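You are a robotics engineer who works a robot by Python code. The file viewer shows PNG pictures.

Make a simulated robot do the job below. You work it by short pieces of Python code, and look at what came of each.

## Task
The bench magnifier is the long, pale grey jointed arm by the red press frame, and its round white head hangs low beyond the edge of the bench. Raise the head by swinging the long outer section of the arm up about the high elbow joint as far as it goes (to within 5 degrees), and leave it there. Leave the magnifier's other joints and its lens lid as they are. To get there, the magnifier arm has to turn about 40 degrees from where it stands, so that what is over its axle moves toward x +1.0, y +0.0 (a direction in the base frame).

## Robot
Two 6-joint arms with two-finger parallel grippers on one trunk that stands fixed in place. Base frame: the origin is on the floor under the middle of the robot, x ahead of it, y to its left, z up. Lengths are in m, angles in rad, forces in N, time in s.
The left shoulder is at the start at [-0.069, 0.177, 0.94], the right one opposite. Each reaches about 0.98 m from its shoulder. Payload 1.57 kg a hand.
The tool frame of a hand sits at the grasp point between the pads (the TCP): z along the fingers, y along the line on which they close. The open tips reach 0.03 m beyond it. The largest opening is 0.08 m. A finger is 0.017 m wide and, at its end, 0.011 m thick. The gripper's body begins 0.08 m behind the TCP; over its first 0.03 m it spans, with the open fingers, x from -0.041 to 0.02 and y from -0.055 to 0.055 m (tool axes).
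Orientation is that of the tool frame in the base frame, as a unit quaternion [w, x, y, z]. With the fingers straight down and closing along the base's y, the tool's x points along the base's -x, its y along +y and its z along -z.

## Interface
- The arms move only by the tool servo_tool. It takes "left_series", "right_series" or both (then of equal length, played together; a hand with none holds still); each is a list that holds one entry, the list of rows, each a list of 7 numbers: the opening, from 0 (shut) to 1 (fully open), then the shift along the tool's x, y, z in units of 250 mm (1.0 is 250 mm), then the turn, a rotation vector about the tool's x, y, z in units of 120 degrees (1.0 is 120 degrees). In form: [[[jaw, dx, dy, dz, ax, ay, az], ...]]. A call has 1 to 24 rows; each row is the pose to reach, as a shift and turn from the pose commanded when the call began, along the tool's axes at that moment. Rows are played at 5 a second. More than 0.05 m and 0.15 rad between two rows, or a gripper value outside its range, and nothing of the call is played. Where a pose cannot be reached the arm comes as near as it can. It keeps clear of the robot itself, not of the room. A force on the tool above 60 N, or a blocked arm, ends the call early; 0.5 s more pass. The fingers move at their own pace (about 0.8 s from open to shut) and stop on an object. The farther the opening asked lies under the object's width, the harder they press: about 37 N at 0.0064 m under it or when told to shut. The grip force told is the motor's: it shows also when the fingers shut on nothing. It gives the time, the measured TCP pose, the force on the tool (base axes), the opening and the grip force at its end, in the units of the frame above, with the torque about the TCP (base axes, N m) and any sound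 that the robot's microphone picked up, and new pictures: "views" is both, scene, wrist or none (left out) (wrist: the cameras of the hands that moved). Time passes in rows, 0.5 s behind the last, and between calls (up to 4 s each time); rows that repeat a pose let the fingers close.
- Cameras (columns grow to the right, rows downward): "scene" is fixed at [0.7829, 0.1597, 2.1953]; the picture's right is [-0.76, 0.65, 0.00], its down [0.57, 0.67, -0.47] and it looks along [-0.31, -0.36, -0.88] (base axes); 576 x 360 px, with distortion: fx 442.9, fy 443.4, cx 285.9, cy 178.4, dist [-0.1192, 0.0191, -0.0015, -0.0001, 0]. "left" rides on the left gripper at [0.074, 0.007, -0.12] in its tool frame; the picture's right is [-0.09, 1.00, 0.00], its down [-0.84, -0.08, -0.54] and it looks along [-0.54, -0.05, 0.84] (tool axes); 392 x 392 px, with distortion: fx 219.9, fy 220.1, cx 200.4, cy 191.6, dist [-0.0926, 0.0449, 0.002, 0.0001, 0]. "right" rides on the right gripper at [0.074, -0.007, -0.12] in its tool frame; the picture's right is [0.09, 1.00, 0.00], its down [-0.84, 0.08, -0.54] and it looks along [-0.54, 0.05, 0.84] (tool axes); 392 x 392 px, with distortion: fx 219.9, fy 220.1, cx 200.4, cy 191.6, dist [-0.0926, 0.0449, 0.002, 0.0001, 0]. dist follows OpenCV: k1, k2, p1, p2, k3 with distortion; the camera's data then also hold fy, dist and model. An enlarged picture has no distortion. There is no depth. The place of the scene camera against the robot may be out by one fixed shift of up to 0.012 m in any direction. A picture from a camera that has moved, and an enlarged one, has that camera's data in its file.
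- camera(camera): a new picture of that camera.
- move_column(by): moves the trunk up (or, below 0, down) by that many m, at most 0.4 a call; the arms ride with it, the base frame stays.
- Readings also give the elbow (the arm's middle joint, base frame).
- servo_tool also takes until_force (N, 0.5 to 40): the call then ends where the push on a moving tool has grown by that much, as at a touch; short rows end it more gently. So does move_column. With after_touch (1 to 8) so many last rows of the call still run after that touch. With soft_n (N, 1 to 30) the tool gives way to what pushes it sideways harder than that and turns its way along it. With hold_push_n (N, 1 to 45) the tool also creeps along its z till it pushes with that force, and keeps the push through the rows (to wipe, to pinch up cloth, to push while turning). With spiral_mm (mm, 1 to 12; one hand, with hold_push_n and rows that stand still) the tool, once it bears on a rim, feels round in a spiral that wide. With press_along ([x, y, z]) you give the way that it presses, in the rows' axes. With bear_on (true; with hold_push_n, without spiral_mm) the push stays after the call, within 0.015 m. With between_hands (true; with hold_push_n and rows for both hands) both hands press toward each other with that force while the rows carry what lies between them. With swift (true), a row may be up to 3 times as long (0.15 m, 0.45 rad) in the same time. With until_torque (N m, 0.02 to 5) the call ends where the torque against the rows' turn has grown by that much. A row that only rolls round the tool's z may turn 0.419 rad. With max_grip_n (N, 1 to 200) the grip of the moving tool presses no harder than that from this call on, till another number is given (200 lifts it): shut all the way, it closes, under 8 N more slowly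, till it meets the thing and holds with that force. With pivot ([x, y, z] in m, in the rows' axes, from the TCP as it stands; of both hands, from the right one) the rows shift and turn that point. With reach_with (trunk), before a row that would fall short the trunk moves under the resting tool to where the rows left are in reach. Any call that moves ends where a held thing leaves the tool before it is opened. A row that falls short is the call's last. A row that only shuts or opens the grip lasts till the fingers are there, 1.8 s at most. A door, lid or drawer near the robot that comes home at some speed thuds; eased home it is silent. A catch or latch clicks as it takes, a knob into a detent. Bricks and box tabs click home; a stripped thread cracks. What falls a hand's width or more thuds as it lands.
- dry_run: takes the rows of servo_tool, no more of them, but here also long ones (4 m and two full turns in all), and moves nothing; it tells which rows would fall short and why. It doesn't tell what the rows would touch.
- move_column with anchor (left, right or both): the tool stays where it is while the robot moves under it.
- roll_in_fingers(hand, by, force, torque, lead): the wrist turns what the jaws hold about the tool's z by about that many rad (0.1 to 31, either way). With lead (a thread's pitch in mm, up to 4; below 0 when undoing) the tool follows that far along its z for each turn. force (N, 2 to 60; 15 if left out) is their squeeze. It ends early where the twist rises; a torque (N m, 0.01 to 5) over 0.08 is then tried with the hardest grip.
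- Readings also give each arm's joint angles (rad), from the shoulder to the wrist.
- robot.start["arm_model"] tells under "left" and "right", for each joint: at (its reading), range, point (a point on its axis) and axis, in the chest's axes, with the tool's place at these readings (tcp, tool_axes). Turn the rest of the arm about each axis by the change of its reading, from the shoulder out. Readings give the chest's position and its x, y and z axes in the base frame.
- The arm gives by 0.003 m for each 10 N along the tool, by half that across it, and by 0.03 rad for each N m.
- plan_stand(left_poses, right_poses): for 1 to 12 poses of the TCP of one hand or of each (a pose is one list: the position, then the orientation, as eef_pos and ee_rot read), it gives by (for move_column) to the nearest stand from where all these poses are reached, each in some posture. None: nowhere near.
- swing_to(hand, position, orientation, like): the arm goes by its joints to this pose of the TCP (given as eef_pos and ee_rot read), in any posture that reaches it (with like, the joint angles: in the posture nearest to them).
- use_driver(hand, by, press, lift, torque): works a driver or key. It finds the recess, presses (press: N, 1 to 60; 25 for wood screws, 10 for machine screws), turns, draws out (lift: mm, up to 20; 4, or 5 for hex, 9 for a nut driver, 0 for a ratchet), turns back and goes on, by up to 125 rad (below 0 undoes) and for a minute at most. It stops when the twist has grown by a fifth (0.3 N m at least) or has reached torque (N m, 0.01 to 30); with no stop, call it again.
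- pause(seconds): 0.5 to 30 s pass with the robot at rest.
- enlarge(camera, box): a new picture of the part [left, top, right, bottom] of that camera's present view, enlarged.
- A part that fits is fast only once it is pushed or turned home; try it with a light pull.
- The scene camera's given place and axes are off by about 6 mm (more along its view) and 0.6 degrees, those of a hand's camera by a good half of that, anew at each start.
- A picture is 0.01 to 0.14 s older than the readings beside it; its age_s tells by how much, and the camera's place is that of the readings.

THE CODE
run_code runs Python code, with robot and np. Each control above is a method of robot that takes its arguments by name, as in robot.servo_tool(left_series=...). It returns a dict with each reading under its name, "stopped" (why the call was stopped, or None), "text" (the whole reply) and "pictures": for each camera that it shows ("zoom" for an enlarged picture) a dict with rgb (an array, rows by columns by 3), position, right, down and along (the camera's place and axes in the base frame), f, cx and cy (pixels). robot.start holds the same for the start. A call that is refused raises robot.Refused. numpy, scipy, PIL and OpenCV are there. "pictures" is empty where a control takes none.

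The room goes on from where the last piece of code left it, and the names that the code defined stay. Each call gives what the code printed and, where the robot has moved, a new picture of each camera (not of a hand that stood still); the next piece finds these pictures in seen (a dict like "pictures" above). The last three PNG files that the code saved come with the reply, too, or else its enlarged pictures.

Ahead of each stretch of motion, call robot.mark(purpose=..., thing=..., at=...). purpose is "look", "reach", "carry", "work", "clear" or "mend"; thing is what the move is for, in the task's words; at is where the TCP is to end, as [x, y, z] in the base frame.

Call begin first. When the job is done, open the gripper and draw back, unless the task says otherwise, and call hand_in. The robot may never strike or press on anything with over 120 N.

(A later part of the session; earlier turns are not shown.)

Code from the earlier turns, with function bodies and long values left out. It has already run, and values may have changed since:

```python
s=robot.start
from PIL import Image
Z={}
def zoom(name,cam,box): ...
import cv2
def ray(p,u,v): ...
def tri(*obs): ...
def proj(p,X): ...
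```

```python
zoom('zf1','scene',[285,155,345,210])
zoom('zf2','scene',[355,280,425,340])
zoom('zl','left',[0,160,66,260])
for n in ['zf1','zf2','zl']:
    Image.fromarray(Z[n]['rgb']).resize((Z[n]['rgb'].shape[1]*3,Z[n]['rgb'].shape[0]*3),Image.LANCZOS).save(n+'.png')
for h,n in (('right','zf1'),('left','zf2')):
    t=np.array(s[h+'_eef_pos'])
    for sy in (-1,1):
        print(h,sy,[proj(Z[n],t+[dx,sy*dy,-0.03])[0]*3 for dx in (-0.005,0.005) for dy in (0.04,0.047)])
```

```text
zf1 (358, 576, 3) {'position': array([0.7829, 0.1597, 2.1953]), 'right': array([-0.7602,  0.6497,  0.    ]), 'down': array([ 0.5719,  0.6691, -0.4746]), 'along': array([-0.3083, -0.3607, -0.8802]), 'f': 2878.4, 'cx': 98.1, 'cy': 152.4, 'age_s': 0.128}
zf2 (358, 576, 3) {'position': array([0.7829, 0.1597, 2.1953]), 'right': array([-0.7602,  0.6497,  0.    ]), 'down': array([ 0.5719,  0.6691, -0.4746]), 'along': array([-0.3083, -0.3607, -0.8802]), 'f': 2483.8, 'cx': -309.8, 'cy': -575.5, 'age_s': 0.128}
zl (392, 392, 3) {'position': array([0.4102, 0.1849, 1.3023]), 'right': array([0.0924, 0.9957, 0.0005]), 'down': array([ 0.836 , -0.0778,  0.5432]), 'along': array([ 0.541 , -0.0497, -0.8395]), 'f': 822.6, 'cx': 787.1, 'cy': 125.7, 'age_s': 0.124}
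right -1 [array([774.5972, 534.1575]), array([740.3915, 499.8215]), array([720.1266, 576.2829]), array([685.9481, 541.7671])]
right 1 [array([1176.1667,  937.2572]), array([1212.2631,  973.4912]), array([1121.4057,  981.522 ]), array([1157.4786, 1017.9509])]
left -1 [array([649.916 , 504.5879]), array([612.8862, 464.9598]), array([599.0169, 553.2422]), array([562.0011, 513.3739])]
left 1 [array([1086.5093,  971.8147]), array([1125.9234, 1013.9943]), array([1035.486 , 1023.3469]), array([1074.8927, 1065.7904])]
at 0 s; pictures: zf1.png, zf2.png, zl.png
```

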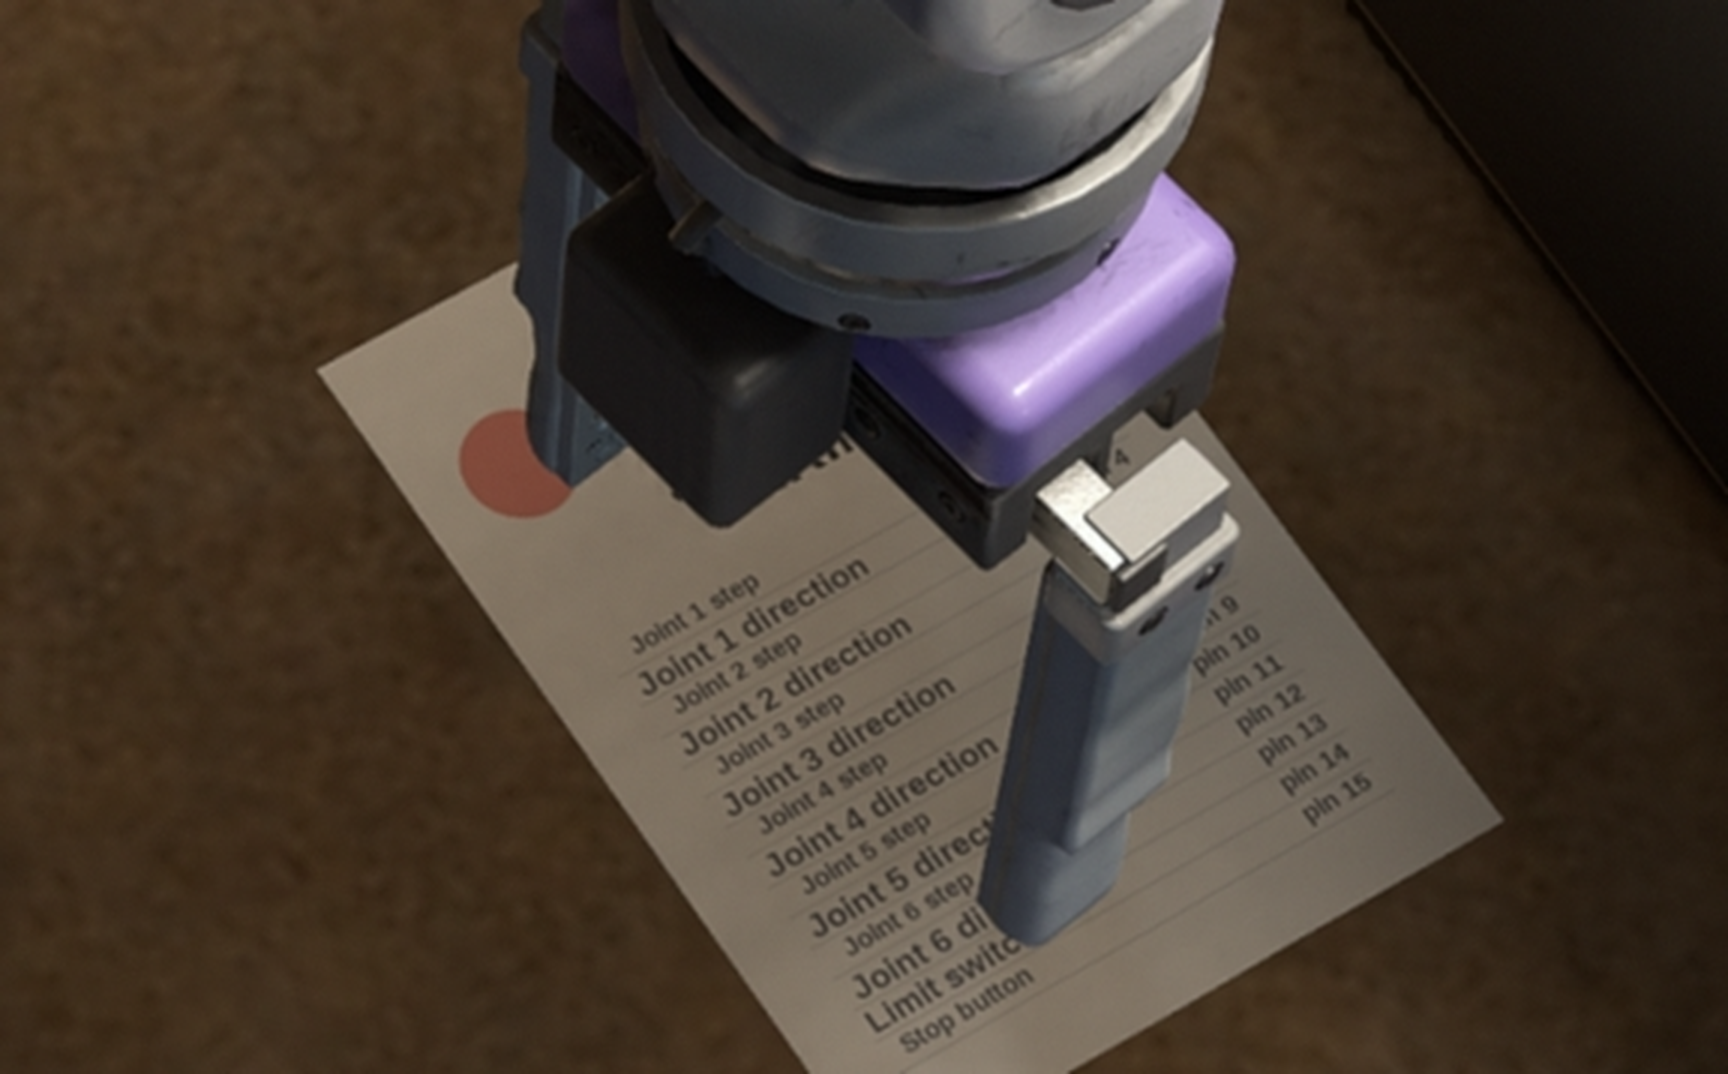

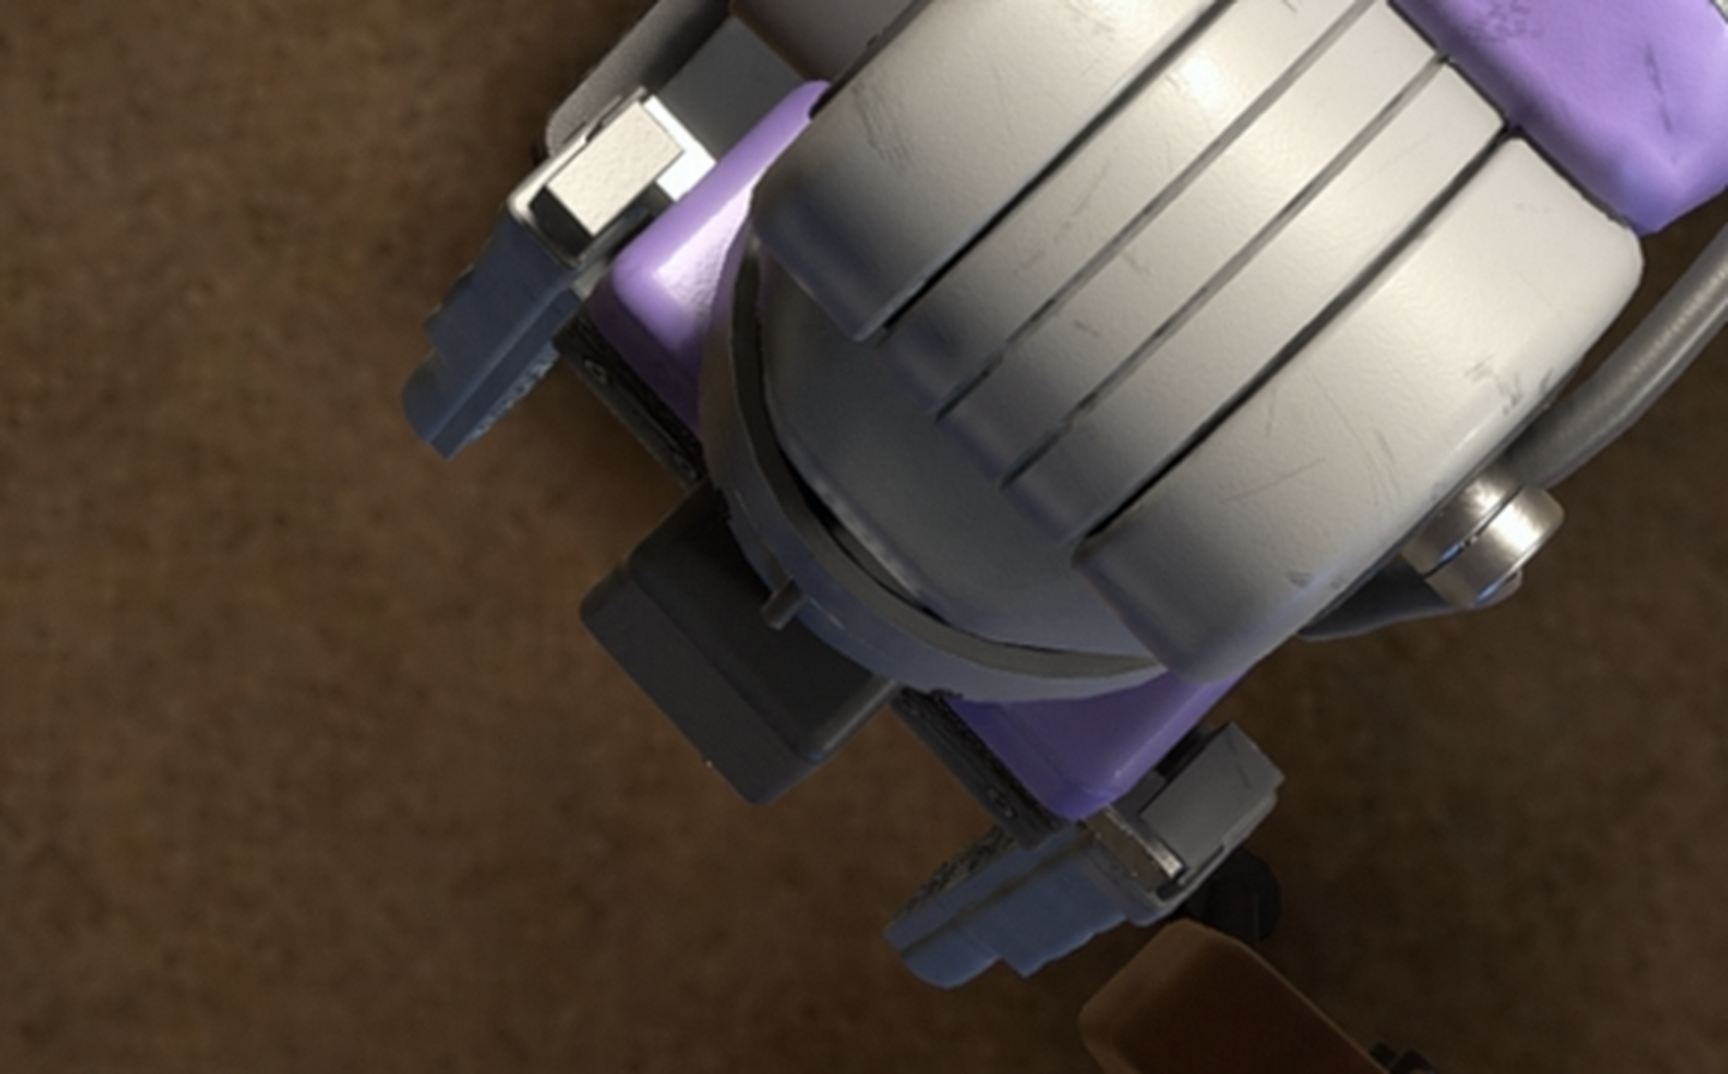

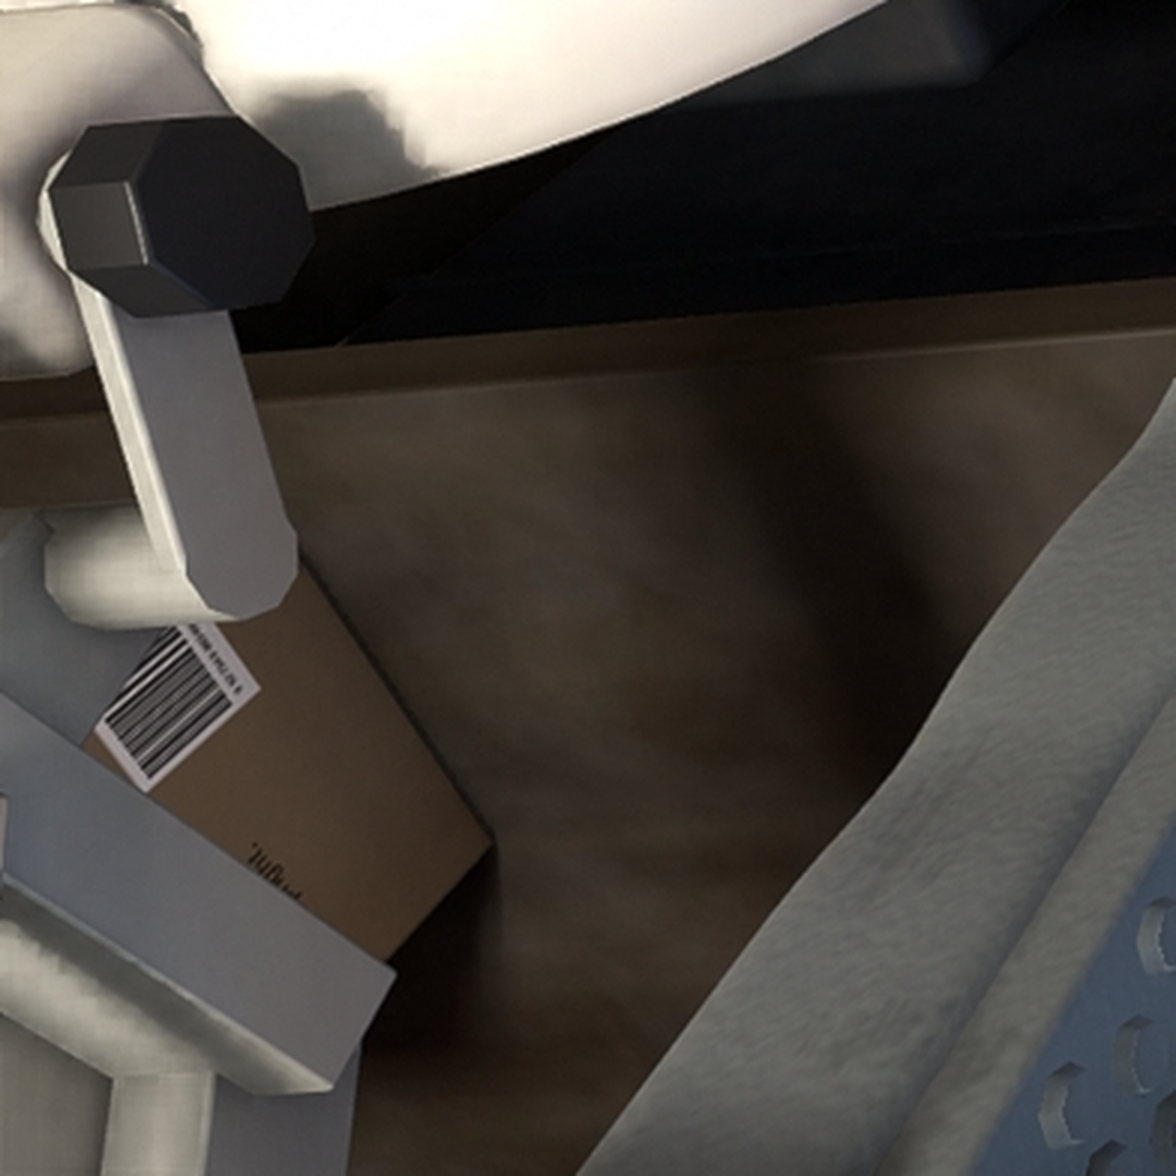

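```python
from scipy.optimize import least_squares
from scipy.spatial.transform import Rotation as Rot
camof={}
for n in Z:
    pos=Z[n]['position']
    camof[n]='scene' if pos[2]>2 else ('right' if pos[1]<0 else 'left')
def corr(p,d):
    # d: 3 shift and 3 turn in camera axes
    B=np.stack([p['right'],p['down'],p['along']],1)
    q=dict(p); q['position']=np.array(p['position'])+B@d[:3]
    B2=B@Rot.from_rotvec(d[3:]).as_matrix()
    q['right'],q['down'],q['along']=B2.T
    return q
def u3(u,v): return ((u+.5)/3-.5,(v+.5)/3-.5)
tr=np.array(s['right_eef_pos']);tl=np.array(s['left_eef_pos'])
known=[(tr+[.0085,-.04,-.03],'zf1',u3(572,487)),(tr+[.0085,.04,-.03],'zf1',u3(980,900)),
       (tl+[.0085,-.04,-.03],'zf2',u3(447,461)),(tl+[.0085,.04,-.03],'zf2',u3(884,935))]
feat={'knob':[('z1',u3(1055,608)),('z10',u3(1035,222)),('zl',u3(222,212))],
 'bar_a':[('z1',u3(964,293)),('z10',u3(508,553))],
 'bar_b':[('z1',u3(995,329)),('z10',u3(644,560))],
 'blk_a':[('z1',u3(901,262)),('z10',u3(336,632))],
 'blk_b':[('z1',u3(1020,391)),('z10',u3(801,660))],
 'blk_lowfar':[('z1',u3(541,835)),('zl',u3(331,1091))],
 'sidebar':[('z1',u3(815,604)),('z10',u3(767,982))],
 'barcode1':[('z2',u3(1063,242)),('zl',u3(261,688))],
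 'barcode2':[('z2',u3(1043,208)),('zl',u3(148,793))],
}
del feat['barcode1'],feat['barcode2']
idx={'scene':0,'right':1,'left':2}
def BA(feat,known):
    names=list(feat)
    X0=np.concatenate([tri(*[(n,*uv) for n,uv in feat[k]])[0] for k in names])
    def res(x):
        D=x[:18].reshape(3,6);r=[]
        r+=list(D[0]/np.array([.009,.009,.012,.01,.01,.01]))
        for i in (1,2): r+=list(D[i]/np.array([.003,.003,.004,.005,.005,.005]))
        for X,n,uv in known:
            p=corr(Z[n],D[idx[camof[n]]]); r+=list((proj(p,X)[0]-uv)/p['f']*np.linalg.norm(X-p['position'])/0.0015)
        for i,k in enumerate(names):
            X=x[18+3*i:21+3*i]
            for n,uv in feat[k]:
                p=corr(Z[n],D[idx[camof[n]]]); r+=list((proj(p,X)[0]-uv)/p['f']*np.linalg.norm(X-p['position'])/0.001)
        return np.array(r)
    o=least_squares(res,np.concatenate([np.zeros(18),X0]),x_scale=0.01)
    D=o.x[:18].reshape(3,6);P={k:o.x[18+3*i:21+3*i] for i,k in enumerate(names)}
    print(D);print(np.round(o.fun,1))
    for k in P:print(k,P[k])
    return D,P
D,P=BA(feat,known)
def C(n): return corr(Z[n],D[idx[camof[n]]])
def ony(n,u,v,y):
    o,d=ray(C(n),u,v);return o+d*(y-o[1])/d[1]
def rect(n,y,xr=(0.4,1.15),zr=(0.7,1.5),res=0.0007):
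    xs=np.arange(*xr,res);zs=np.arange(zr[1],zr[0],-res)
    XX,ZZ=np.meshgrid(xs,zs);pts=np.stack([XX.ravel(),np.full(XX.size,y),ZZ.ravel()],1)
    uv=proj(C(n),pts).astype(np.float32).reshape(*XX.shape,2)
    im=cv2.remap(Z[n]['rgb'],uv[...,0],uv[...,1],cv2.INTER_CUBIC)
    for x in np.arange(np.ceil(xr[0]*10)/10,xr[1],.1):
        c=int((x-xr[0])/res);cv2.line(im,(c,0),(c,im.shape[0]),(0,255,0),1);cv2.putText(im,f'{x:.1f}',(c+2,15),0,.5,(0,255,0))
    for z in np.arange(np.ceil(zr[0]*10)/10,zr[1],.1):
        c=int((zr[1]-z)/res);cv2.line(im,(0,c),(im.shape[1],c),(0,255,0),1);cv2.putText(im,f'{z:.1f}',(2,c-2),0,.5,(0,255,0))
    return im
yc=(P['bar_a'][1]+P['bar_b'][1])/2
Image.fromarray(rect('z7',yc)).save('rect.png')
```

```text
[[ 0.0058  0.0025 -0.0031 -0.0093  0.0097 -0.0009]
 [ 0.0013  0.0007  0.0013 -0.0012 -0.0006 -0.0004]
 [ 0.0023 -0.0004  0.0011  0.0015  0.0035 -0.002 ]]
[ 0.6  0.3 -0.3 -0.9  1.  -0.1  0.4  0.2  0.3 -0.2 -0.1 -0.1  0.8 -0.1
  0.3  0.3  0.7 -0.4  0.3  0.6 -0.7 -0.2  0.7  0.6 -0.  -0.3  0.7  1.
 -0.8  0.4 -0.3 -0.3 -0.1 -0.1  0.1 -0.   0.1  0.  -0.1  0.  -0.  -0.
  0.  -0.  -0.9 -0.5  0.9 -0.3  0.  -0.9  0.5  0.2  0.1  0.1 -0.1  0. ]
knob [ 0.5448 -0.1118  1.0108]
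bar_a [ 0.5265 -0.1662  1.0808]
bar_b [ 0.5266 -0.1549  1.0806]
blk_a [ 0.5334 -0.1801  1.0844]
blk_b [ 0.533  -0.14    1.0841]
blk_lowfar [ 0.672  -0.1396  1.0485]
sidebar [ 0.5959 -0.1353  1.0669]
at 0 s; pictures: rect.png
```

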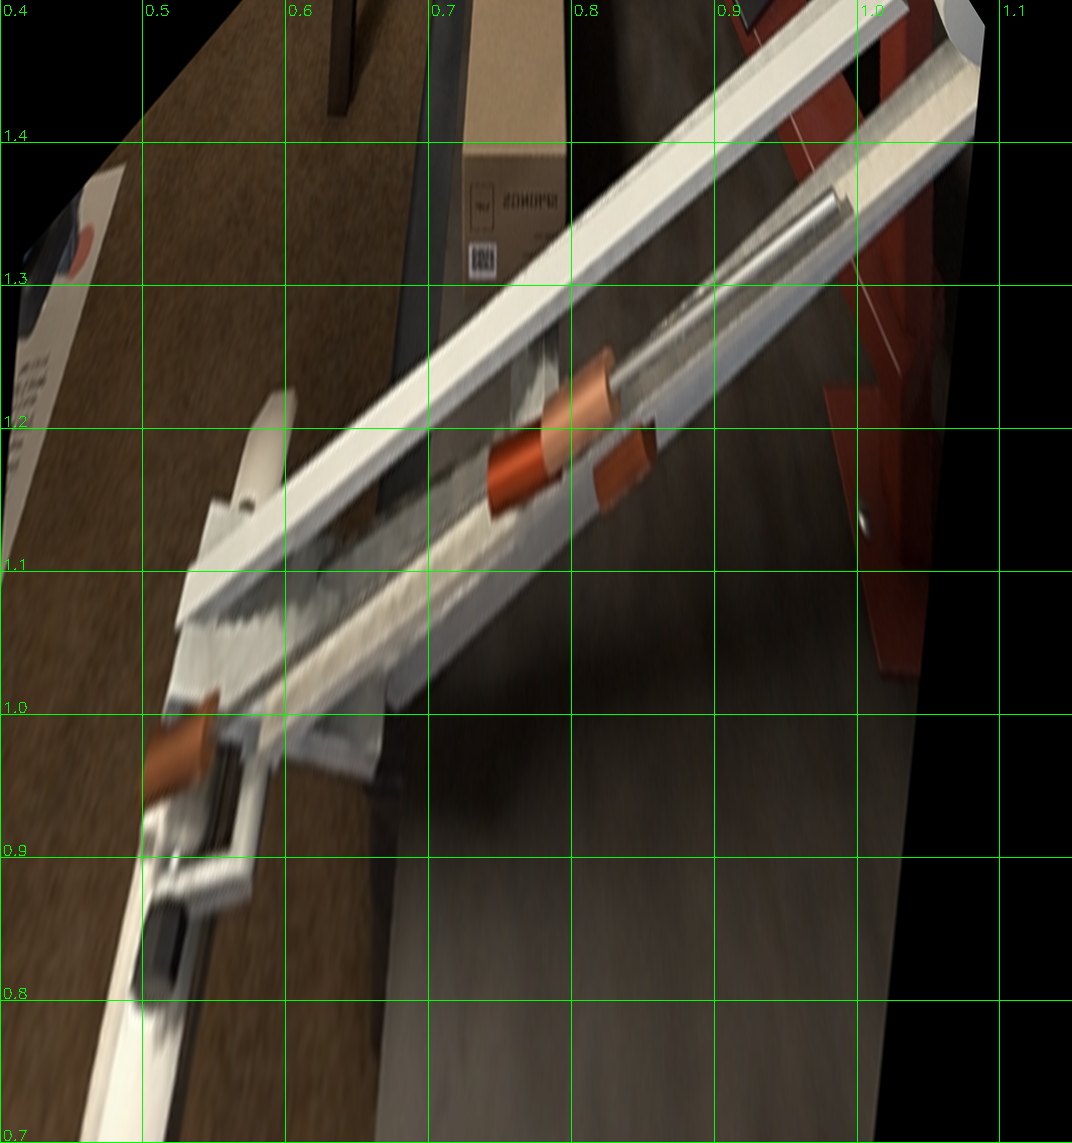

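```python
def zoom(name,cam,box,k=3,save=True):
    r=robot.enlarge(camera=cam,box=box)
    p=r['pictures']['zoom']; Z[name]=p; camof[name]=cam
    if save: Image.fromarray(p['rgb']).resize((p['rgb'].shape[1]*k,p['rgb'].shape[0]*k),Image.LANCZOS).save(name+'.png')
zoom('hub0','scene',[0,320,40,360])
zoom('lbar','left',[0,235,66,345])
zoom('head_l','left',[0,100,100,200])
```

```text
at 0 s; pictures: hub0.png, lbar.png, head_l.png
```

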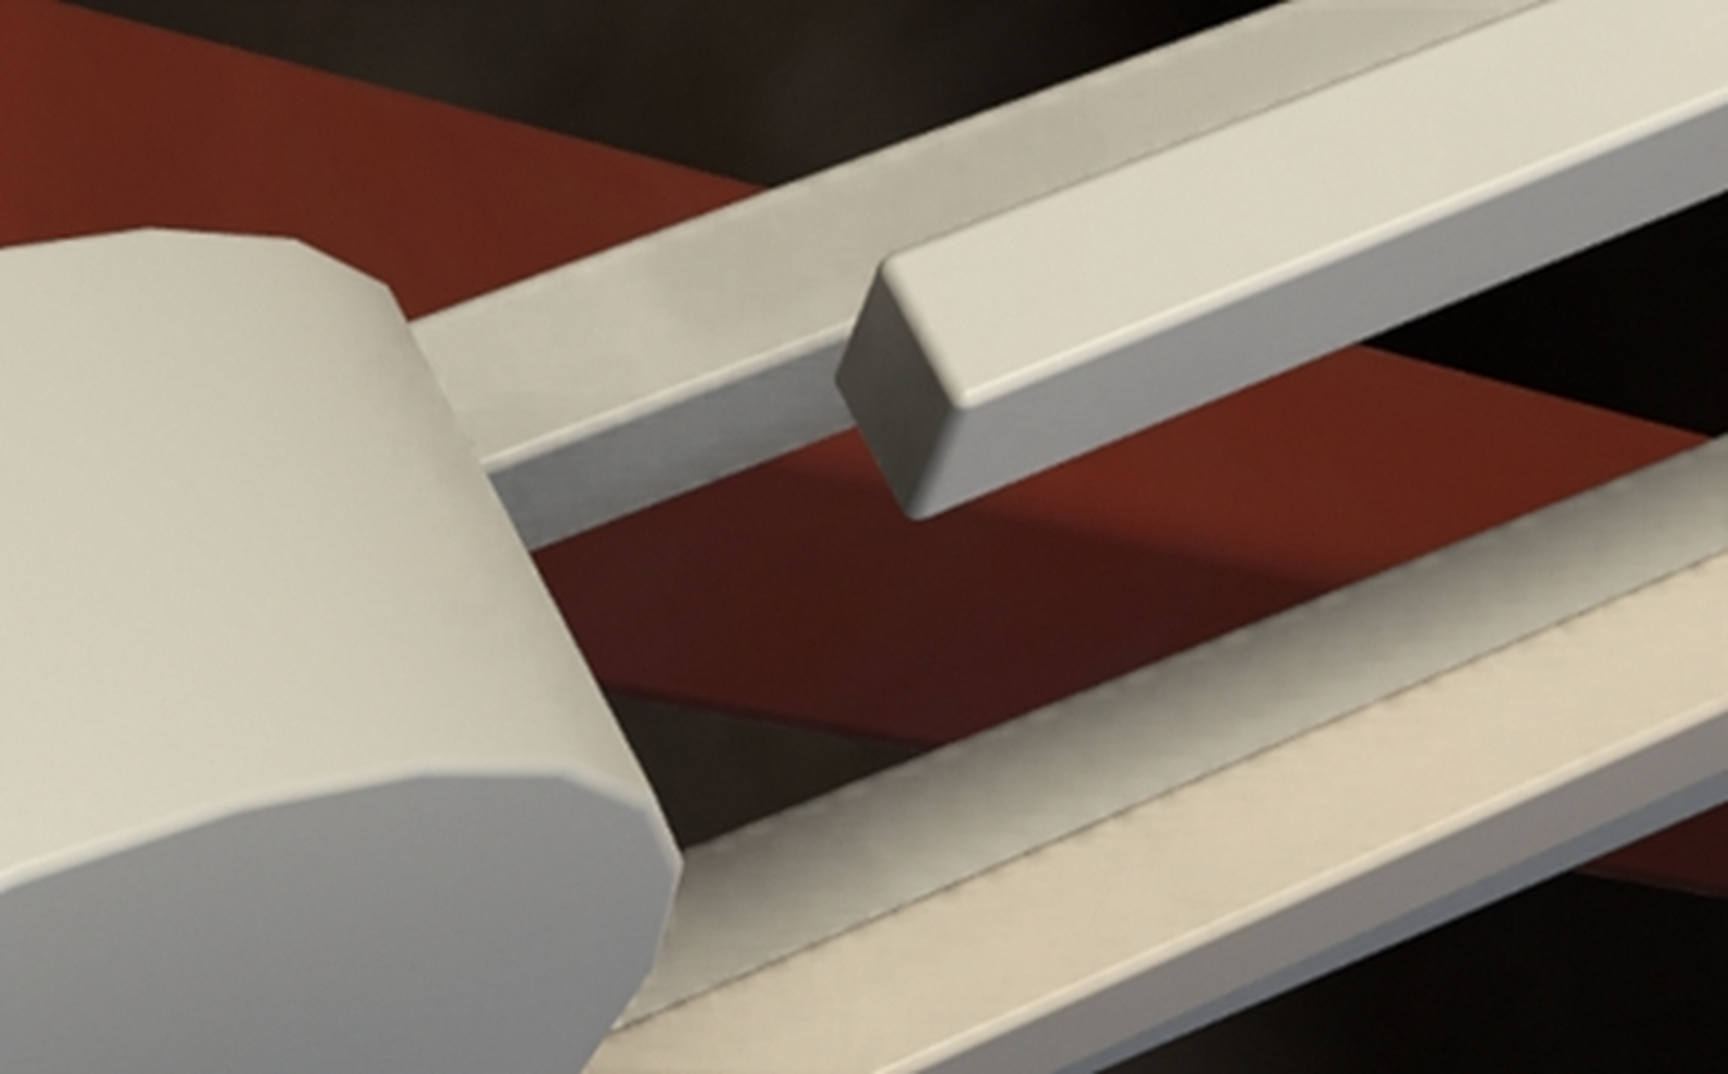

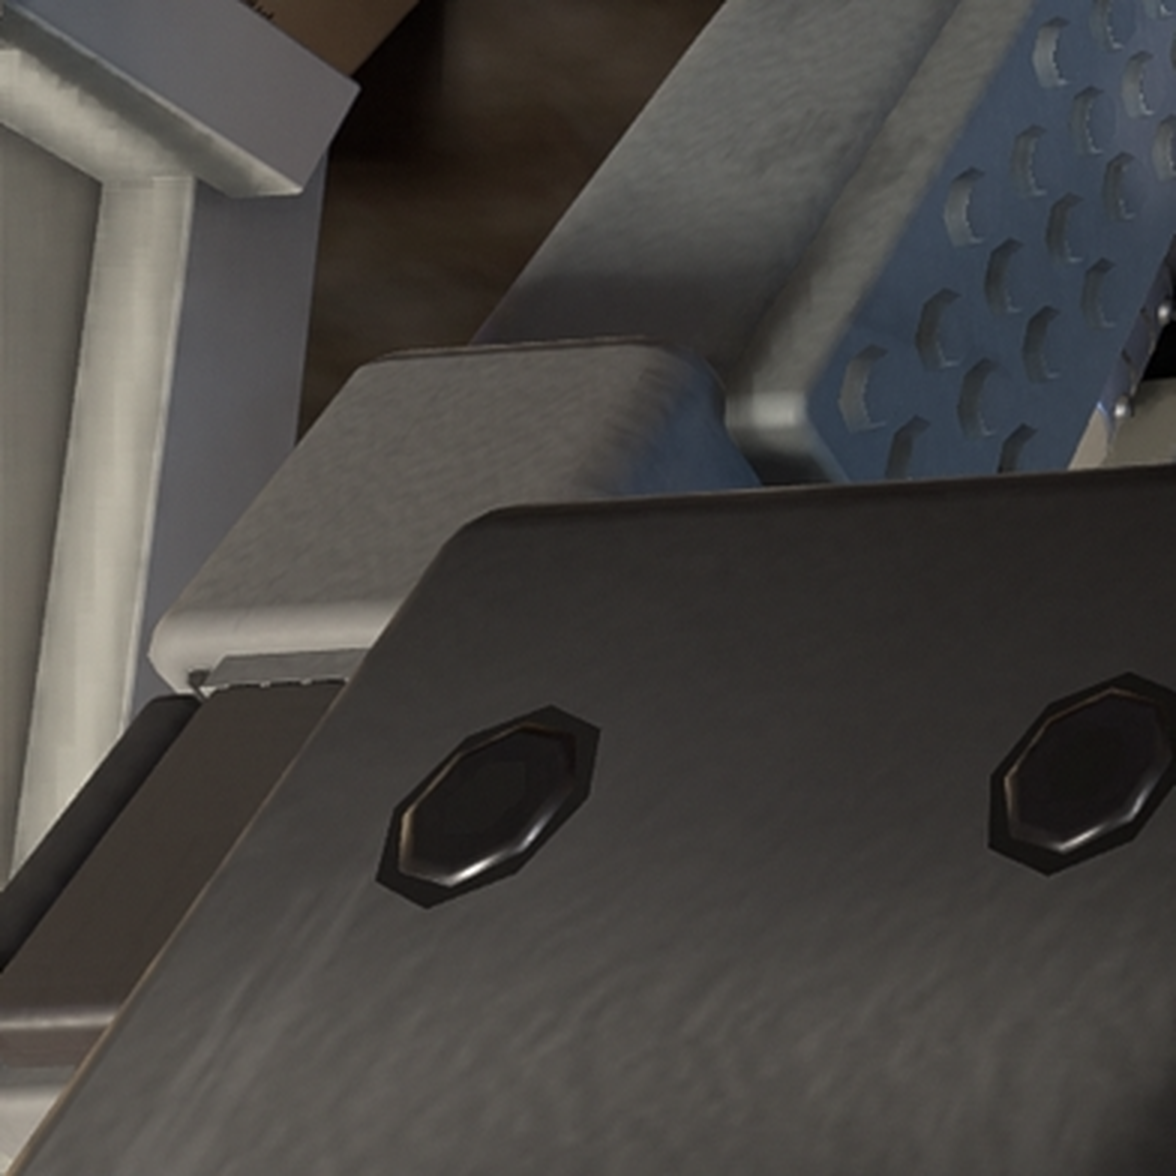

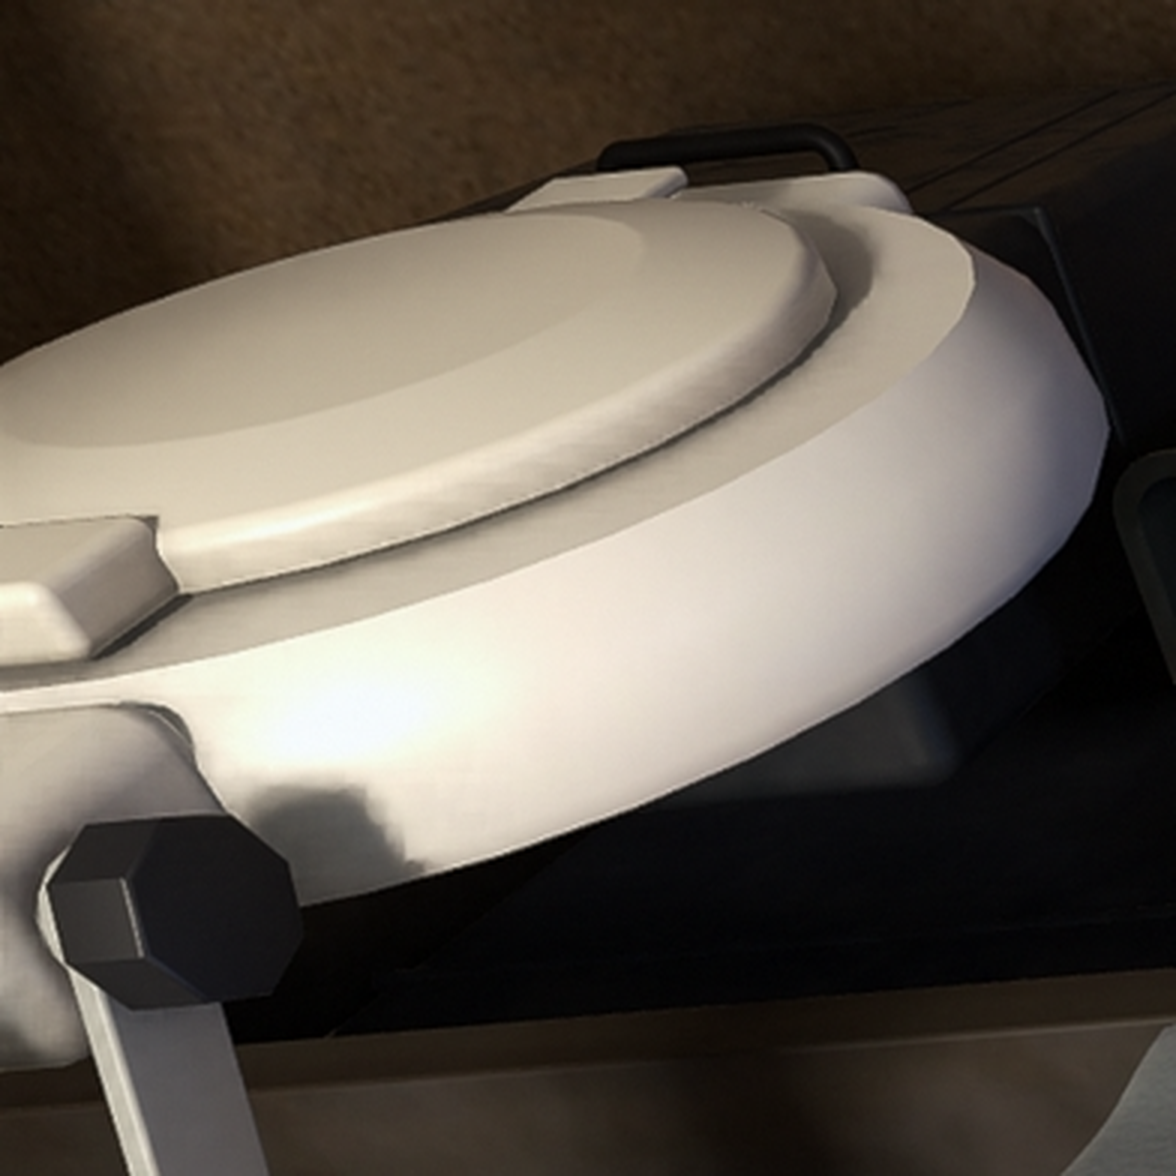

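```python
def frame(psi,th):
    ex=np.array([np.cos(psi),np.sin(psi),0]);ey=np.array([-np.sin(psi),np.cos(psi),0]);ez=np.array([0,0,1.])
    return ex*np.cos(th)+ez*np.sin(th),ey,-ex*np.sin(th)+ez*np.cos(th)
pn=['x0','y0','z0','psi','th','L','w','h','so','sn','sw','sh','hu','hn','hr','hw','bn','bw','bh']
p0=np.array([.5265,yc,1.081,0,.7,.66,.012,.012,.025,-.055,.012,.012,.75,-.06,.04,.025,-.11,.008,.025])
lines=[('hub0',[(408,322),(1290,0)],lambda m:(-m['so'],m['sn'])),
('hub0',[(488,468),(848,331)],lambda m:(-m['so']+m['sw'],m['sn'])),
('hub0',[(530,551),(856,428)],lambda m:(-m['so']+m['sw'],m['sn']-m['sh'])),
('hub0',[(612,1030),(1728,551)],lambda m:(m['so']-m['sw'],m['sn'])),
('hub0',[(890,1072),(1728,703)],lambda m:(m['so'],m['sn'])),
('hub0',[(1028,1072),(1728,761)],lambda m:(m['so'],m['sn']-m['sh'])),
('z10',[(258,768),(235,1068)],lambda m:(-m['so'],m['sn'])),
('z10',[(367,915),(360,1072)],lambda m:(-m['so']+m['sw'],m['sn'])),
('z10',[(657,985),(650,1092)],lambda m:(m['so']-m['sw'],m['sn'])),
('z10',[(767,982),(760,1097)],lambda m:(m['so'],m['sn'])),
('z1',[(815,604)],lambda m:(m['so'],m['sn'])),
('z10',[(474,1082)],lambda m:(-m['w']/2,0)),
('z10',[(612,1088)],lambda m:(m['w']/2,0)),
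('lbar',[(193,180),(130,715)],lambda m:(m['bw'],m['bn'])),
('lbar',[(327,150),(296,440)],lambda m:(m['bw'],m['bn']-m['bh'])),
('hub0',[(1095,1072),(1728,798)],lambda m:(m['bw'],m['bn']-m['bh'])),
('z1',[(0,1040),(485,835)],lambda m:(m['bw'],m['bn']-m['bh'])),
('hub0',[(683,850),(1728,432)],lambda m:(-m['bw'],m['bn'])),
]
pts=[('hub0',(884,256),lambda m:(m['L'],-m['w']/2,0)),('hub0',(961,405),lambda m:(m['L'],m['w']/2,0)),
('hub0',(915,523),lambda m:(m['L'],m['w']/2,-m['h'])),('hub0',(834,379),lambda m:(m['L'],-m['w']/2,-m['h'])),
('z1',(964,293),lambda m:(0,-m['w']/2,0)),('z1',(995,329),lambda m:(0,m['w']/2,0)),
('z10',(508,553),lambda m:(0,-m['w']/2,0)),('z10',(644,560),lambda m:(0,m['w']/2,0))]
hubn=[(0,888),(225,815),(422,770),(565,772),(645,810),(683,858),(652,970),(582,1072)]
hubf=[(0,248),(150,228),(297,239),(388,286)]
def mres(x):
    m=dict(zip(pn,x));O=x[:3];eu,ey,en=frame(m['psi'],m['th']);r=[]
    for n,uvs,f in lines:
        a,b=f(m);Q=O+a*ey+b*en
        for uv in uvs:
            o,d=ray(C(n),*u3(*uv));nn=np.cross(d,eu);r.append((Q-o)@nn/np.linalg.norm(nn))
    for n,uv,f in pts:
        a=f(m);X=O+a[0]*eu+a[1]*ey+a[2]*en;p=C(n)
        r+=list((proj(p,X)[0]-u3(*uv))/p['f']*np.linalg.norm(X-p['position']))
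    H=O+m['hu']*eu+m['hn']*en
    for sg,l in((1,hubn),(-1,hubf)):
        for uv in l:
            o,d=ray(C('hub0'),*u3(*uv));c=H+sg*m['hw']*ey;X=o+d*((c-o)@ey)/(d@ey)
            r.append((np.linalg.norm(X-c)-m['hr'])*.5)
    return np.array(r)*1000
o=least_squares(mres,p0,x_scale=.01,loss='soft_l1',f_scale=.4)
m=dict(zip(pn,o.x));print({k:round(v,4) for k,v in m.items()});print(np.round(o.fun,1))
print('sd',dict(zip(pn,np.round(np.sqrt(np.diag(np.linalg.pinv(o.jac.T@o.jac)))*.3,4))))
O=o.x[:3];eu,ey,en=frame(m['psi'],m['th']);H=O+m['hu']*eu+m['hn']*en
print('hub',H,np.degrees([m['psi'],m['th']]))
# yaw from the bench edge and the block edge
for n,a,b in(('right0',u3(20,590),u3(1030,665)),('left0',u3(70,577),u3(735,527)),('z10',u3(336,632),u3(801,660)),('z10',u3(351,437),u3(797,468))):
    o1,d1=ray(C(n),*a);o2,d2=ray(C(n),*b);v=np.cross(np.cross(d1,d2),[0,0,1]);v/=np.linalg.norm(v)*np.sign(v[1]);print(n,np.degrees(np.arctan2(-v[0],v[1])))
```

```text
{'x0': np.float64(0.5271), 'y0': np.float64(-0.16), 'z0': np.float64(1.0801), 'psi': np.float64(-0.0363), 'th': np.float64(0.6703), 'L': np.float64(0.6477), 'w': np.float64(0.0118), 'h': np.float64(0.0198), 'so': np.float64(0.0298), 'sn': np.float64(-0.0462), 'sw': np.float64(0.0102), 'sh': np.float64(0.013), 'hu': np.float64(0.7121), 'hn': np.float64(-0.0325), 'hr': np.float64(0.0469), 'hw': np.float64(0.0208), 'bn': np.float64(-0.1023), 'bw': np.float64(0.0117), 'bh': np.float64(0.0284)}
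[-3.4 -2.6 -1.3 -1.1 -0.4  0.   0.6  0.8  1.1  1.2  0.1  0.2  5.3  6.2
  6.9  7.8 -3.9 -3.6 -3.6 -3.2 -0.1  1.2  0.8  4.5 -0.3  2.7 -0.  -7.
 -6.2 -0.4  2.9 -1.4  0.1  0.2 -2.7 -0.3 -2.8 -0.8  0.   0.1 -0.1 -0.1
  0.7  0.1  1.2  0.5 -0.3  0.8  0.2 -0.2 -0.1  0.3  0.2 -0.1  0.1 -0.1
  0.1  0.1  0.1 -0.2 -0.4]
sd {'x0': np.float64(0.0003), 'y0': np.float64(0.0003), 'z0': np.float64(0.0005), 'psi': np.float64(0.0031), 'th': np.float64(0.0061), 'L': np.float64(0.0011), 'w': np.float64(0.0003), 'h': np.float64(0.0013), 'so': np.float64(0.0005), 'sn': np.float64(0.0014), 'sw': np.float64(0.0009), 'sh': np.float64(0.0015), 'hu': np.float64(0.0014), 'hn': np.float64(0.0017), 'hr': np.float64(0.0012), 'hw': np.float64(0.0002), 'bn': np.float64(0.001), 'bw': np.float64(0.0004), 'bh': np.float64(0.0008)}
hub [ 1.1049 -0.1809  1.497 ] [-2.077  38.4056]
right0 -0.023163902484507615
left0 -0.4903988545605037
z10 0.46716277233955256
z10 -0.05865264433563928
at 0 s; pictures: none, as the robot has not moved
```

```python
pn=['x0','y0','z0','psi','th','L','w','h','so','sn','sw','sh','hu','hn','hr','hw','bn','bw','bh','sn2']
p0=np.array([.5265,yc,1.081,0,.7,.66,.012,.012,.025,-.03,.012,.012,.75,-.06,.04,.025,-.11,.008,.025,-.055])
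lines[3]=(lines[3][0],lines[3][1],lambda m:(m['so']-m['sw'],m['sn2']))
lines[4]=(lines[4][0],lines[4][1],lambda m:(m['so'],m['sn2']))
lines[5]=(lines[5][0],lines[5][1],lambda m:(m['so'],m['sn2']-m['sh']))
lines[8]=(lines[8][0],lines[8][1],lambda m:(m['so']-m['sw'],m['sn2']))
lines[9]=(lines[9][0],lines[9][1],lambda m:(m['so'],m['sn2']))
lines[10]=(lines[10][0],lines[10][1],lambda m:(m['so'],m['sn2']))
all_lines=list(lines)
for sel,fix in ((range(18),0),(range(13),0),(range(13),1)):
    lines=[all_lines[i] for i in sel]
    o=least_squares(lambda x:np.append(mres(x),fix*x[3]*300),p0,x_scale=.01,loss='soft_l1',f_scale=.4)
    m=dict(zip(pn,o.x));print({k:round(float(v),4) for k,v in m.items()});print(np.round(o.fun,1))
    O=o.x[:3];eu,ey,en=frame(m['psi'],m['th']);H=O+m['hu']*eu+m['hn']*en
    print('hub',H,np.degrees([m['psi'],m['th']]))
```

```text
{'x0': 0.5275, 'y0': -0.1591, 'z0': 1.0797, 'psi': -0.0282, 'th': 0.6812, 'L': 0.6506, 'w': 0.0117, 'h': 0.0158, 'so': 0.0258, 'sn': -0.0284, 'sw': 0.011, 'sh': 0.0134, 'hu': 0.7144, 'hn': -0.0279, 'hr': 0.046, 'hw': 0.0206, 'bn': -0.0995, 'bw': 0.013, 'bh': 0.0278, 'sn2': -0.0524}
[-1.  -0.3 -0.1  0.1  0.4  0.8  0.4  0.7  0.1  0.3 -1.1 -0.9 -0.   0.6
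  0.1  0.8  0.2  0.5 -0.1  0.2 -0.   0.  -0.2  4.3 -0.3  2.6  0.1 -9.7
 -8.9 -2.4  1.1 -1.6  0.1 -0.  -0.3 -0.4 -0.5 -0.2  0.1  0.6 -0.   0.1
  1.7  0.3  2.2  1.3 -0.2  1.5  0.3 -0.1 -0.1  0.3  0.2 -0.1  0.1 -0.
  0.1  0.1  0.1 -0.1 -0.3 -0. ]
hub [ 1.0998 -0.1753  1.5079] [-1.6164 39.0284]
{'x0': 0.5266, 'y0': -0.1604, 'z0': 1.0806, 'psi': -0.008, 'th': 0.7074, 'L': 0.6572, 'w': 0.0115, 'h': 0.0145, 'so': 0.0252, 'sn': -0.0262, 'sw': 0.0108, 'sh': 0.0124, 'hu': 0.7191, 'hn': -0.0264, 'hr': 0.0442, 'hw': 0.0202, 'bn': -0.1098, 'bw': 0.008, 'bh': 0.025, 'sn2': -0.0502}
[-1.1 -0.2 -0.2  0.1  0.4  0.9  0.   0.6 -0.3  0.2 -1.3 -0.9 -0.2  0.
 -0.2  0.3  0.1  0.1 -0.2 -0.1  2.3  0.4  0.3 -0.1 -0.  -0.1 -0.3 -0.2
  0.   0.3 -0.  -0.1  0.1  0.2  0.2  0.2 -0.1  0.2  0.1  0.1 -0.1  0.1
  0.  -0.1  0.1 -0.  -0.  -0.   0.  -0.  -0.  -0. ]
hub [ 1.0904 -0.1649  1.5279] [-0.4587 40.5312]
{'x0': 0.5267, 'y0': -0.1607, 'z0': 1.0805, 'psi': -0.0012, 'th': 0.7174, 'L': 0.6598, 'w': 0.0115, 'h': 0.0141, 'so': 0.025, 'sn': -0.0257, 'sw': 0.0108, 'sh': 0.0121, 'hu': 0.7209, 'hn': -0.0262, 'hr': 0.0436, 'hw': 0.0201, 'bn': -0.11, 'bw': 0.008, 'bh': 0.025, 'sn2': -0.0495}
[-1.  -0.1 -0.2  0.1  0.4  0.9 -0.   0.6 -0.4  0.1 -1.3 -0.9 -0.3 -0.2
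 -0.4  0.  -0.  -0.  -0.3 -0.3  2.8  0.4  0.3 -0.1 -0.1 -0.  -0.4 -0.2
  0.   0.1 -0.  -0.3 -0.   0.   0.  -0.1 -0.2 -0.1  0.   0.1 -0.2  0.1
 -0.  -0.1  0.1 -0.  -0.  -0.   0.   0.   0.1 -0.4]
hub [ 1.0871 -0.1613  1.5347] [-0.0688 41.102 ]
at 0 s; pictures: none, as the robot has not moved
```

```python
def tri(*obs):
    A=np.zeros((3,3));b=np.zeros(3);R=[]
    for n,u,v in obs:
        o,d=ray(C(n),u,v);M=np.eye(3)-np.outer(d,d);A+=M;b+=M@o;R.append((o,M))
    X=np.linalg.solve(A,b)
    return X,[round(float(np.linalg.norm(M@(X-o))),4) for o,M in R]
print('hinge blk base',tri(('z4',220,178),('head_l',*u3(92,657))))
print('hinge blk top',tri(('z4',220,147),('head_l',*u3(150,518))))
print('tab',tri(('z4',215,44),('head_l',*u3(681,167))))
print('box',tri(('z4',225,41),('head_l',*u3(875,173))))
print('cu near',tri(('z8',355,188),('z10',*u3(848,355))))
print('cu far',tri(('z8',265,236),('z10',*u3(810,850))))
for uv in((900,512),(600,645),(170,835)):
    print('rod',ony('z1',*u3(*uv),-0.1355))
H=np.array([1.089,-0.161,1.531])
def Rp(el):  # tool z pitched el above horizontal, camera below
    z=np.array([np.cos(el),0,np.sin(el)]);y=np.array([0,1.,0]);return np.stack([np.cross(y,z),y,z],1)
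def quat(R):
    q=Rot.from_matrix(R).as_quat();return [q[3],q[0],q[1],q[2]]
def arc(G,R,a):
    Q=Rot.from_rotvec([0,a,0]).as_matrix();return H+Q@(G-H),Q@R
G=np.array([0.556,-0.1606,1.10])
for el in (20,15,10,5,0,-10,-20):
    out=[]
    for amax in (0,40,45):
        poses=[]
        for a in np.radians(np.linspace(0,amax,4)):
            p,R=arc(G,Rp(np.radians(el)),a);poses.append([float(v) for v in list(p)+quat(R)])
        r=robot.plan_stand(right_poses=poses);out.append(r.get('by'))
    print(el,out,p)
print(r['text'])
```

```text
hinge blk base (array([ 0.5212, -0.1462,  0.9722]), [0.0, 0.0])
hinge blk top (array([ 0.5083, -0.1467,  0.9504]), [0.0005, 0.0005])
tab (array([ 0.4908, -0.1482,  0.7902]), [0.0003, 0.0003])
box (array([ 0.503 , -0.1354,  0.7451]), [0.0003, 0.0003])
cu near (array([ 0.5255, -0.1354,  1.054 ]), [0.0007, 0.0007])
cu far (array([ 0.5648, -0.1356,  1.0771]), [0.0001, 0.0001])
rod [ 0.5707 -0.1355  1.0814]
rod [ 0.6486 -0.1355  1.1491]
rod [ 0.7424 -0.1355  1.2309]
20 [0.0, 0.1, None] [ 0.4073 -0.1606  1.6031]
15 [0.0, 0.1, None] [ 0.4073 -0.1606  1.6031]
10 [0.0, None, None] [ 0.4073 -0.1606  1.6031]
5 [0.0, None, None] [ 0.4073 -0.1606  1.6031]
0 [0.0, None, None] [ 0.4073 -0.1606  1.6031]
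-10 [0.0, None, None] [ 0.4073 -0.1606  1.6031]
-20 [0.0, None, None] [ 0.4073 -0.1606  1.6031]
by: None
at 0 s; pictures: scene
```

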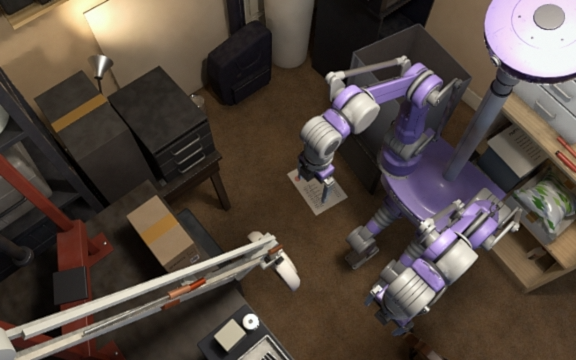

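```python
def maxang(G,el):
    lo,hi=30,70
    for _ in range(6):
        mid=(lo+hi)/2
        p,R=arc(G,Rp(np.radians(el)),np.radians(mid))
        if robot.plan_stand(right_poses=[[float(v) for v in list(p)+quat(R)]]).get('by') is None: hi=mid
        else: lo=mid
    return lo
for G in ([0.556,-0.1606,1.10],[0.545,-0.1606,1.101],[0.535,-0.154,1.062]):
    G=np.array(G)
    for el in (15,20,25,30):
        R=Rp(np.radians(el))
        print(G,el,maxang(G,el),'cam',G+R@[.074,-.007,-.12])
```

```text
[ 0.556  -0.1606  1.1   ] 15 40.625 cam [ 0.4592 -0.1676  0.9975]
[ 0.556  -0.1606  1.1   ] 20 41.25 cam [ 0.4685 -0.1676  0.9894]
[ 0.556  -0.1606  1.1   ] 25 42.5 cam [ 0.4785 -0.1676  0.9822]
[ 0.556  -0.1606  1.1   ] 30 43.75 cam [ 0.4891 -0.1676  0.9759]
[ 0.545  -0.1606  1.101 ] 15 40.0 cam [ 0.4482 -0.1676  0.9985]
[ 0.545  -0.1606  1.101 ] 20 40.625 cam [ 0.4575 -0.1676  0.9904]
[ 0.545  -0.1606  1.101 ] 25 41.875 cam [ 0.4675 -0.1676  0.9832]
[ 0.545  -0.1606  1.101 ] 30 43.125 cam [ 0.4781 -0.1676  0.9769]
[ 0.535 -0.154  1.062] 15 41.25 cam [ 0.4382 -0.161   0.9595]
[ 0.535 -0.154  1.062] 20 41.875 cam [ 0.4475 -0.161   0.9514]
[ 0.535 -0.154  1.062] 25 43.125 cam [ 0.4575 -0.161   0.9442]
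[ 0.535 -0.154  1.062] 30 43.75 cam [ 0.4681 -0.161   0.9379]
at 0 s; pictures: scene
```

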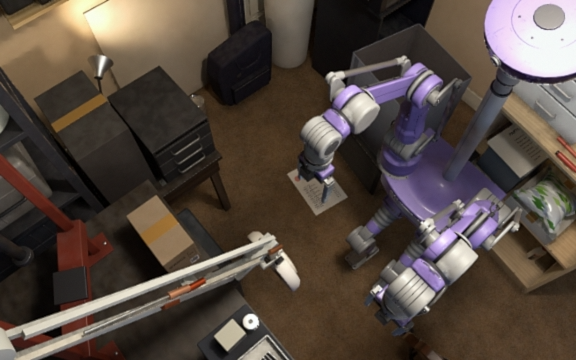

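```python
G=np.array([0.532,-0.154,1.058]);R0=Rp(np.radians(30))
poses=[[float(v) for v in list(G-0.07*R0[:,2])+quat(R0)]]
for a in np.radians([0,10,20,30,40,43]):
    p,R=arc(G,R0,a);poses.append([float(v) for v in list(p)+quat(R)])
print(robot.plan_stand(right_poses=poses)['text'])
for a in (38,40,42):
  for back in (0.04,0.06,0.08):
    p,R=arc(G-back*R0[:,2],R0,np.radians(a))
    print(a,back,p,robot.plan_stand(right_poses=[[float(v) for v in list(p)+quat(R)]])['text'])
# finger outline in the tool frame, from the left camera
for uv in ((410,482),(425,540),(222,822),(300,835),(345,725)):
    print(ony('left0',*u3(*uv),tl[1]-0.04)-tl)
print('block low front',ony('z10',*u3(351,437),-0.1801),ony('z10',*u3(797,468),-0.140))
print('block low far',ony('zl',*u3(396,972),-0.140))
```

```text
by: None
38 0.04 [ 0.3193 -0.154   1.5068] by: 0.1
38 0.06 [ 0.2995 -0.154   1.5095] by: 0.1
38 0.08 [ 0.2796 -0.154   1.5123] by: 0.1
40 0.04 [ 0.3189 -0.154   1.5336] by: 0.1
40 0.06 [ 0.2992 -0.154   1.5371] by: 0.1
40 0.08 [ 0.2795 -0.154   1.5406] by: 0.1
42 0.04 [ 0.3194 -0.154   1.5605] by: 0.1
42 0.06 [ 0.2999 -0.154   1.5647] by: 0.1
42 0.08 [ 0.2803 -0.154   1.5688] by: None
[-0.0121 -0.04   -0.0228]
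[ 0.0036 -0.04   -0.0227]
[-0.0116 -0.04    0.071 ]
[ 0.0047 -0.04    0.0611]
[ 0.0041 -0.04    0.0397]
block low front [ 0.527  -0.1801  1.0678] [ 0.5334 -0.14    1.061 ]
block low far [ 0.6665 -0.14    1.0297]
at 0 s; pictures: scene
```

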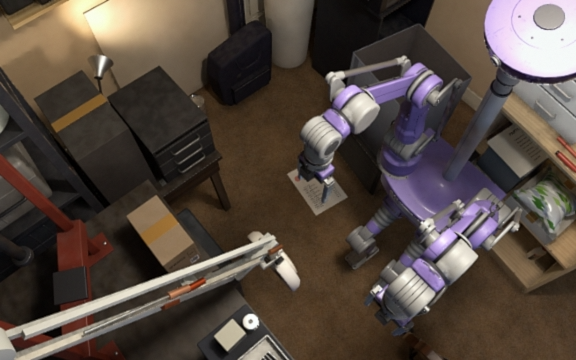

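```python
def PS(*pr): return robot.plan_stand(right_poses=[[float(v) for v in list(p)+quat(R)] for p,R in pr]).get('by')
top=arc(G,R0,np.radians(42))
for el in (20,25,30,35):
    R=Rp(np.radians(el))
    print(el,'alone',[PS((G-b*R[:,2],R)) for b in (0,.03,.05,.07,.1)],'with top',[PS((G-b*R[:,2],R),top) for b in (0,.03,.05,.07,.1)])
print([ (a,PS(arc(G,R0,np.radians(a))),PS(arc(G,R0,np.radians(a)),top)) for a in (0,3,6,10,20,25,30,33,36,40,42,43,44)])
```

```text
20 alone [0.0, 0.0, 0.0, 0.0, 0.0] with top [None, None, None, None, None]
25 alone [0.0, 0.0, 0.0, 0.0, 0.0] with top [None, None, None, None, None]
30 alone [0.0, 0.0, 0.0, 0.0, 0.0] with top [None, None, None, None, None]
35 alone [0.0, 0.0, 0.0, 0.0, 0.0] with top [None, None, None, None, None]
[(0, 0.0, None), (3, 0.0, None), (6, 0.0, 0.1), (10, 0.0, 0.1), (20, 0.0, 0.1), (25, 0.0, 0.1), (30, 0.0, 0.1), (33, 0.0, 0.1), (36, 0.0, 0.1), (40, 0.1, 0.1), (42, 0.1, 0.1), (43, 0.1, 0.1), (44, 0.1, 0.1)]
at 0 s; pictures: scene
```

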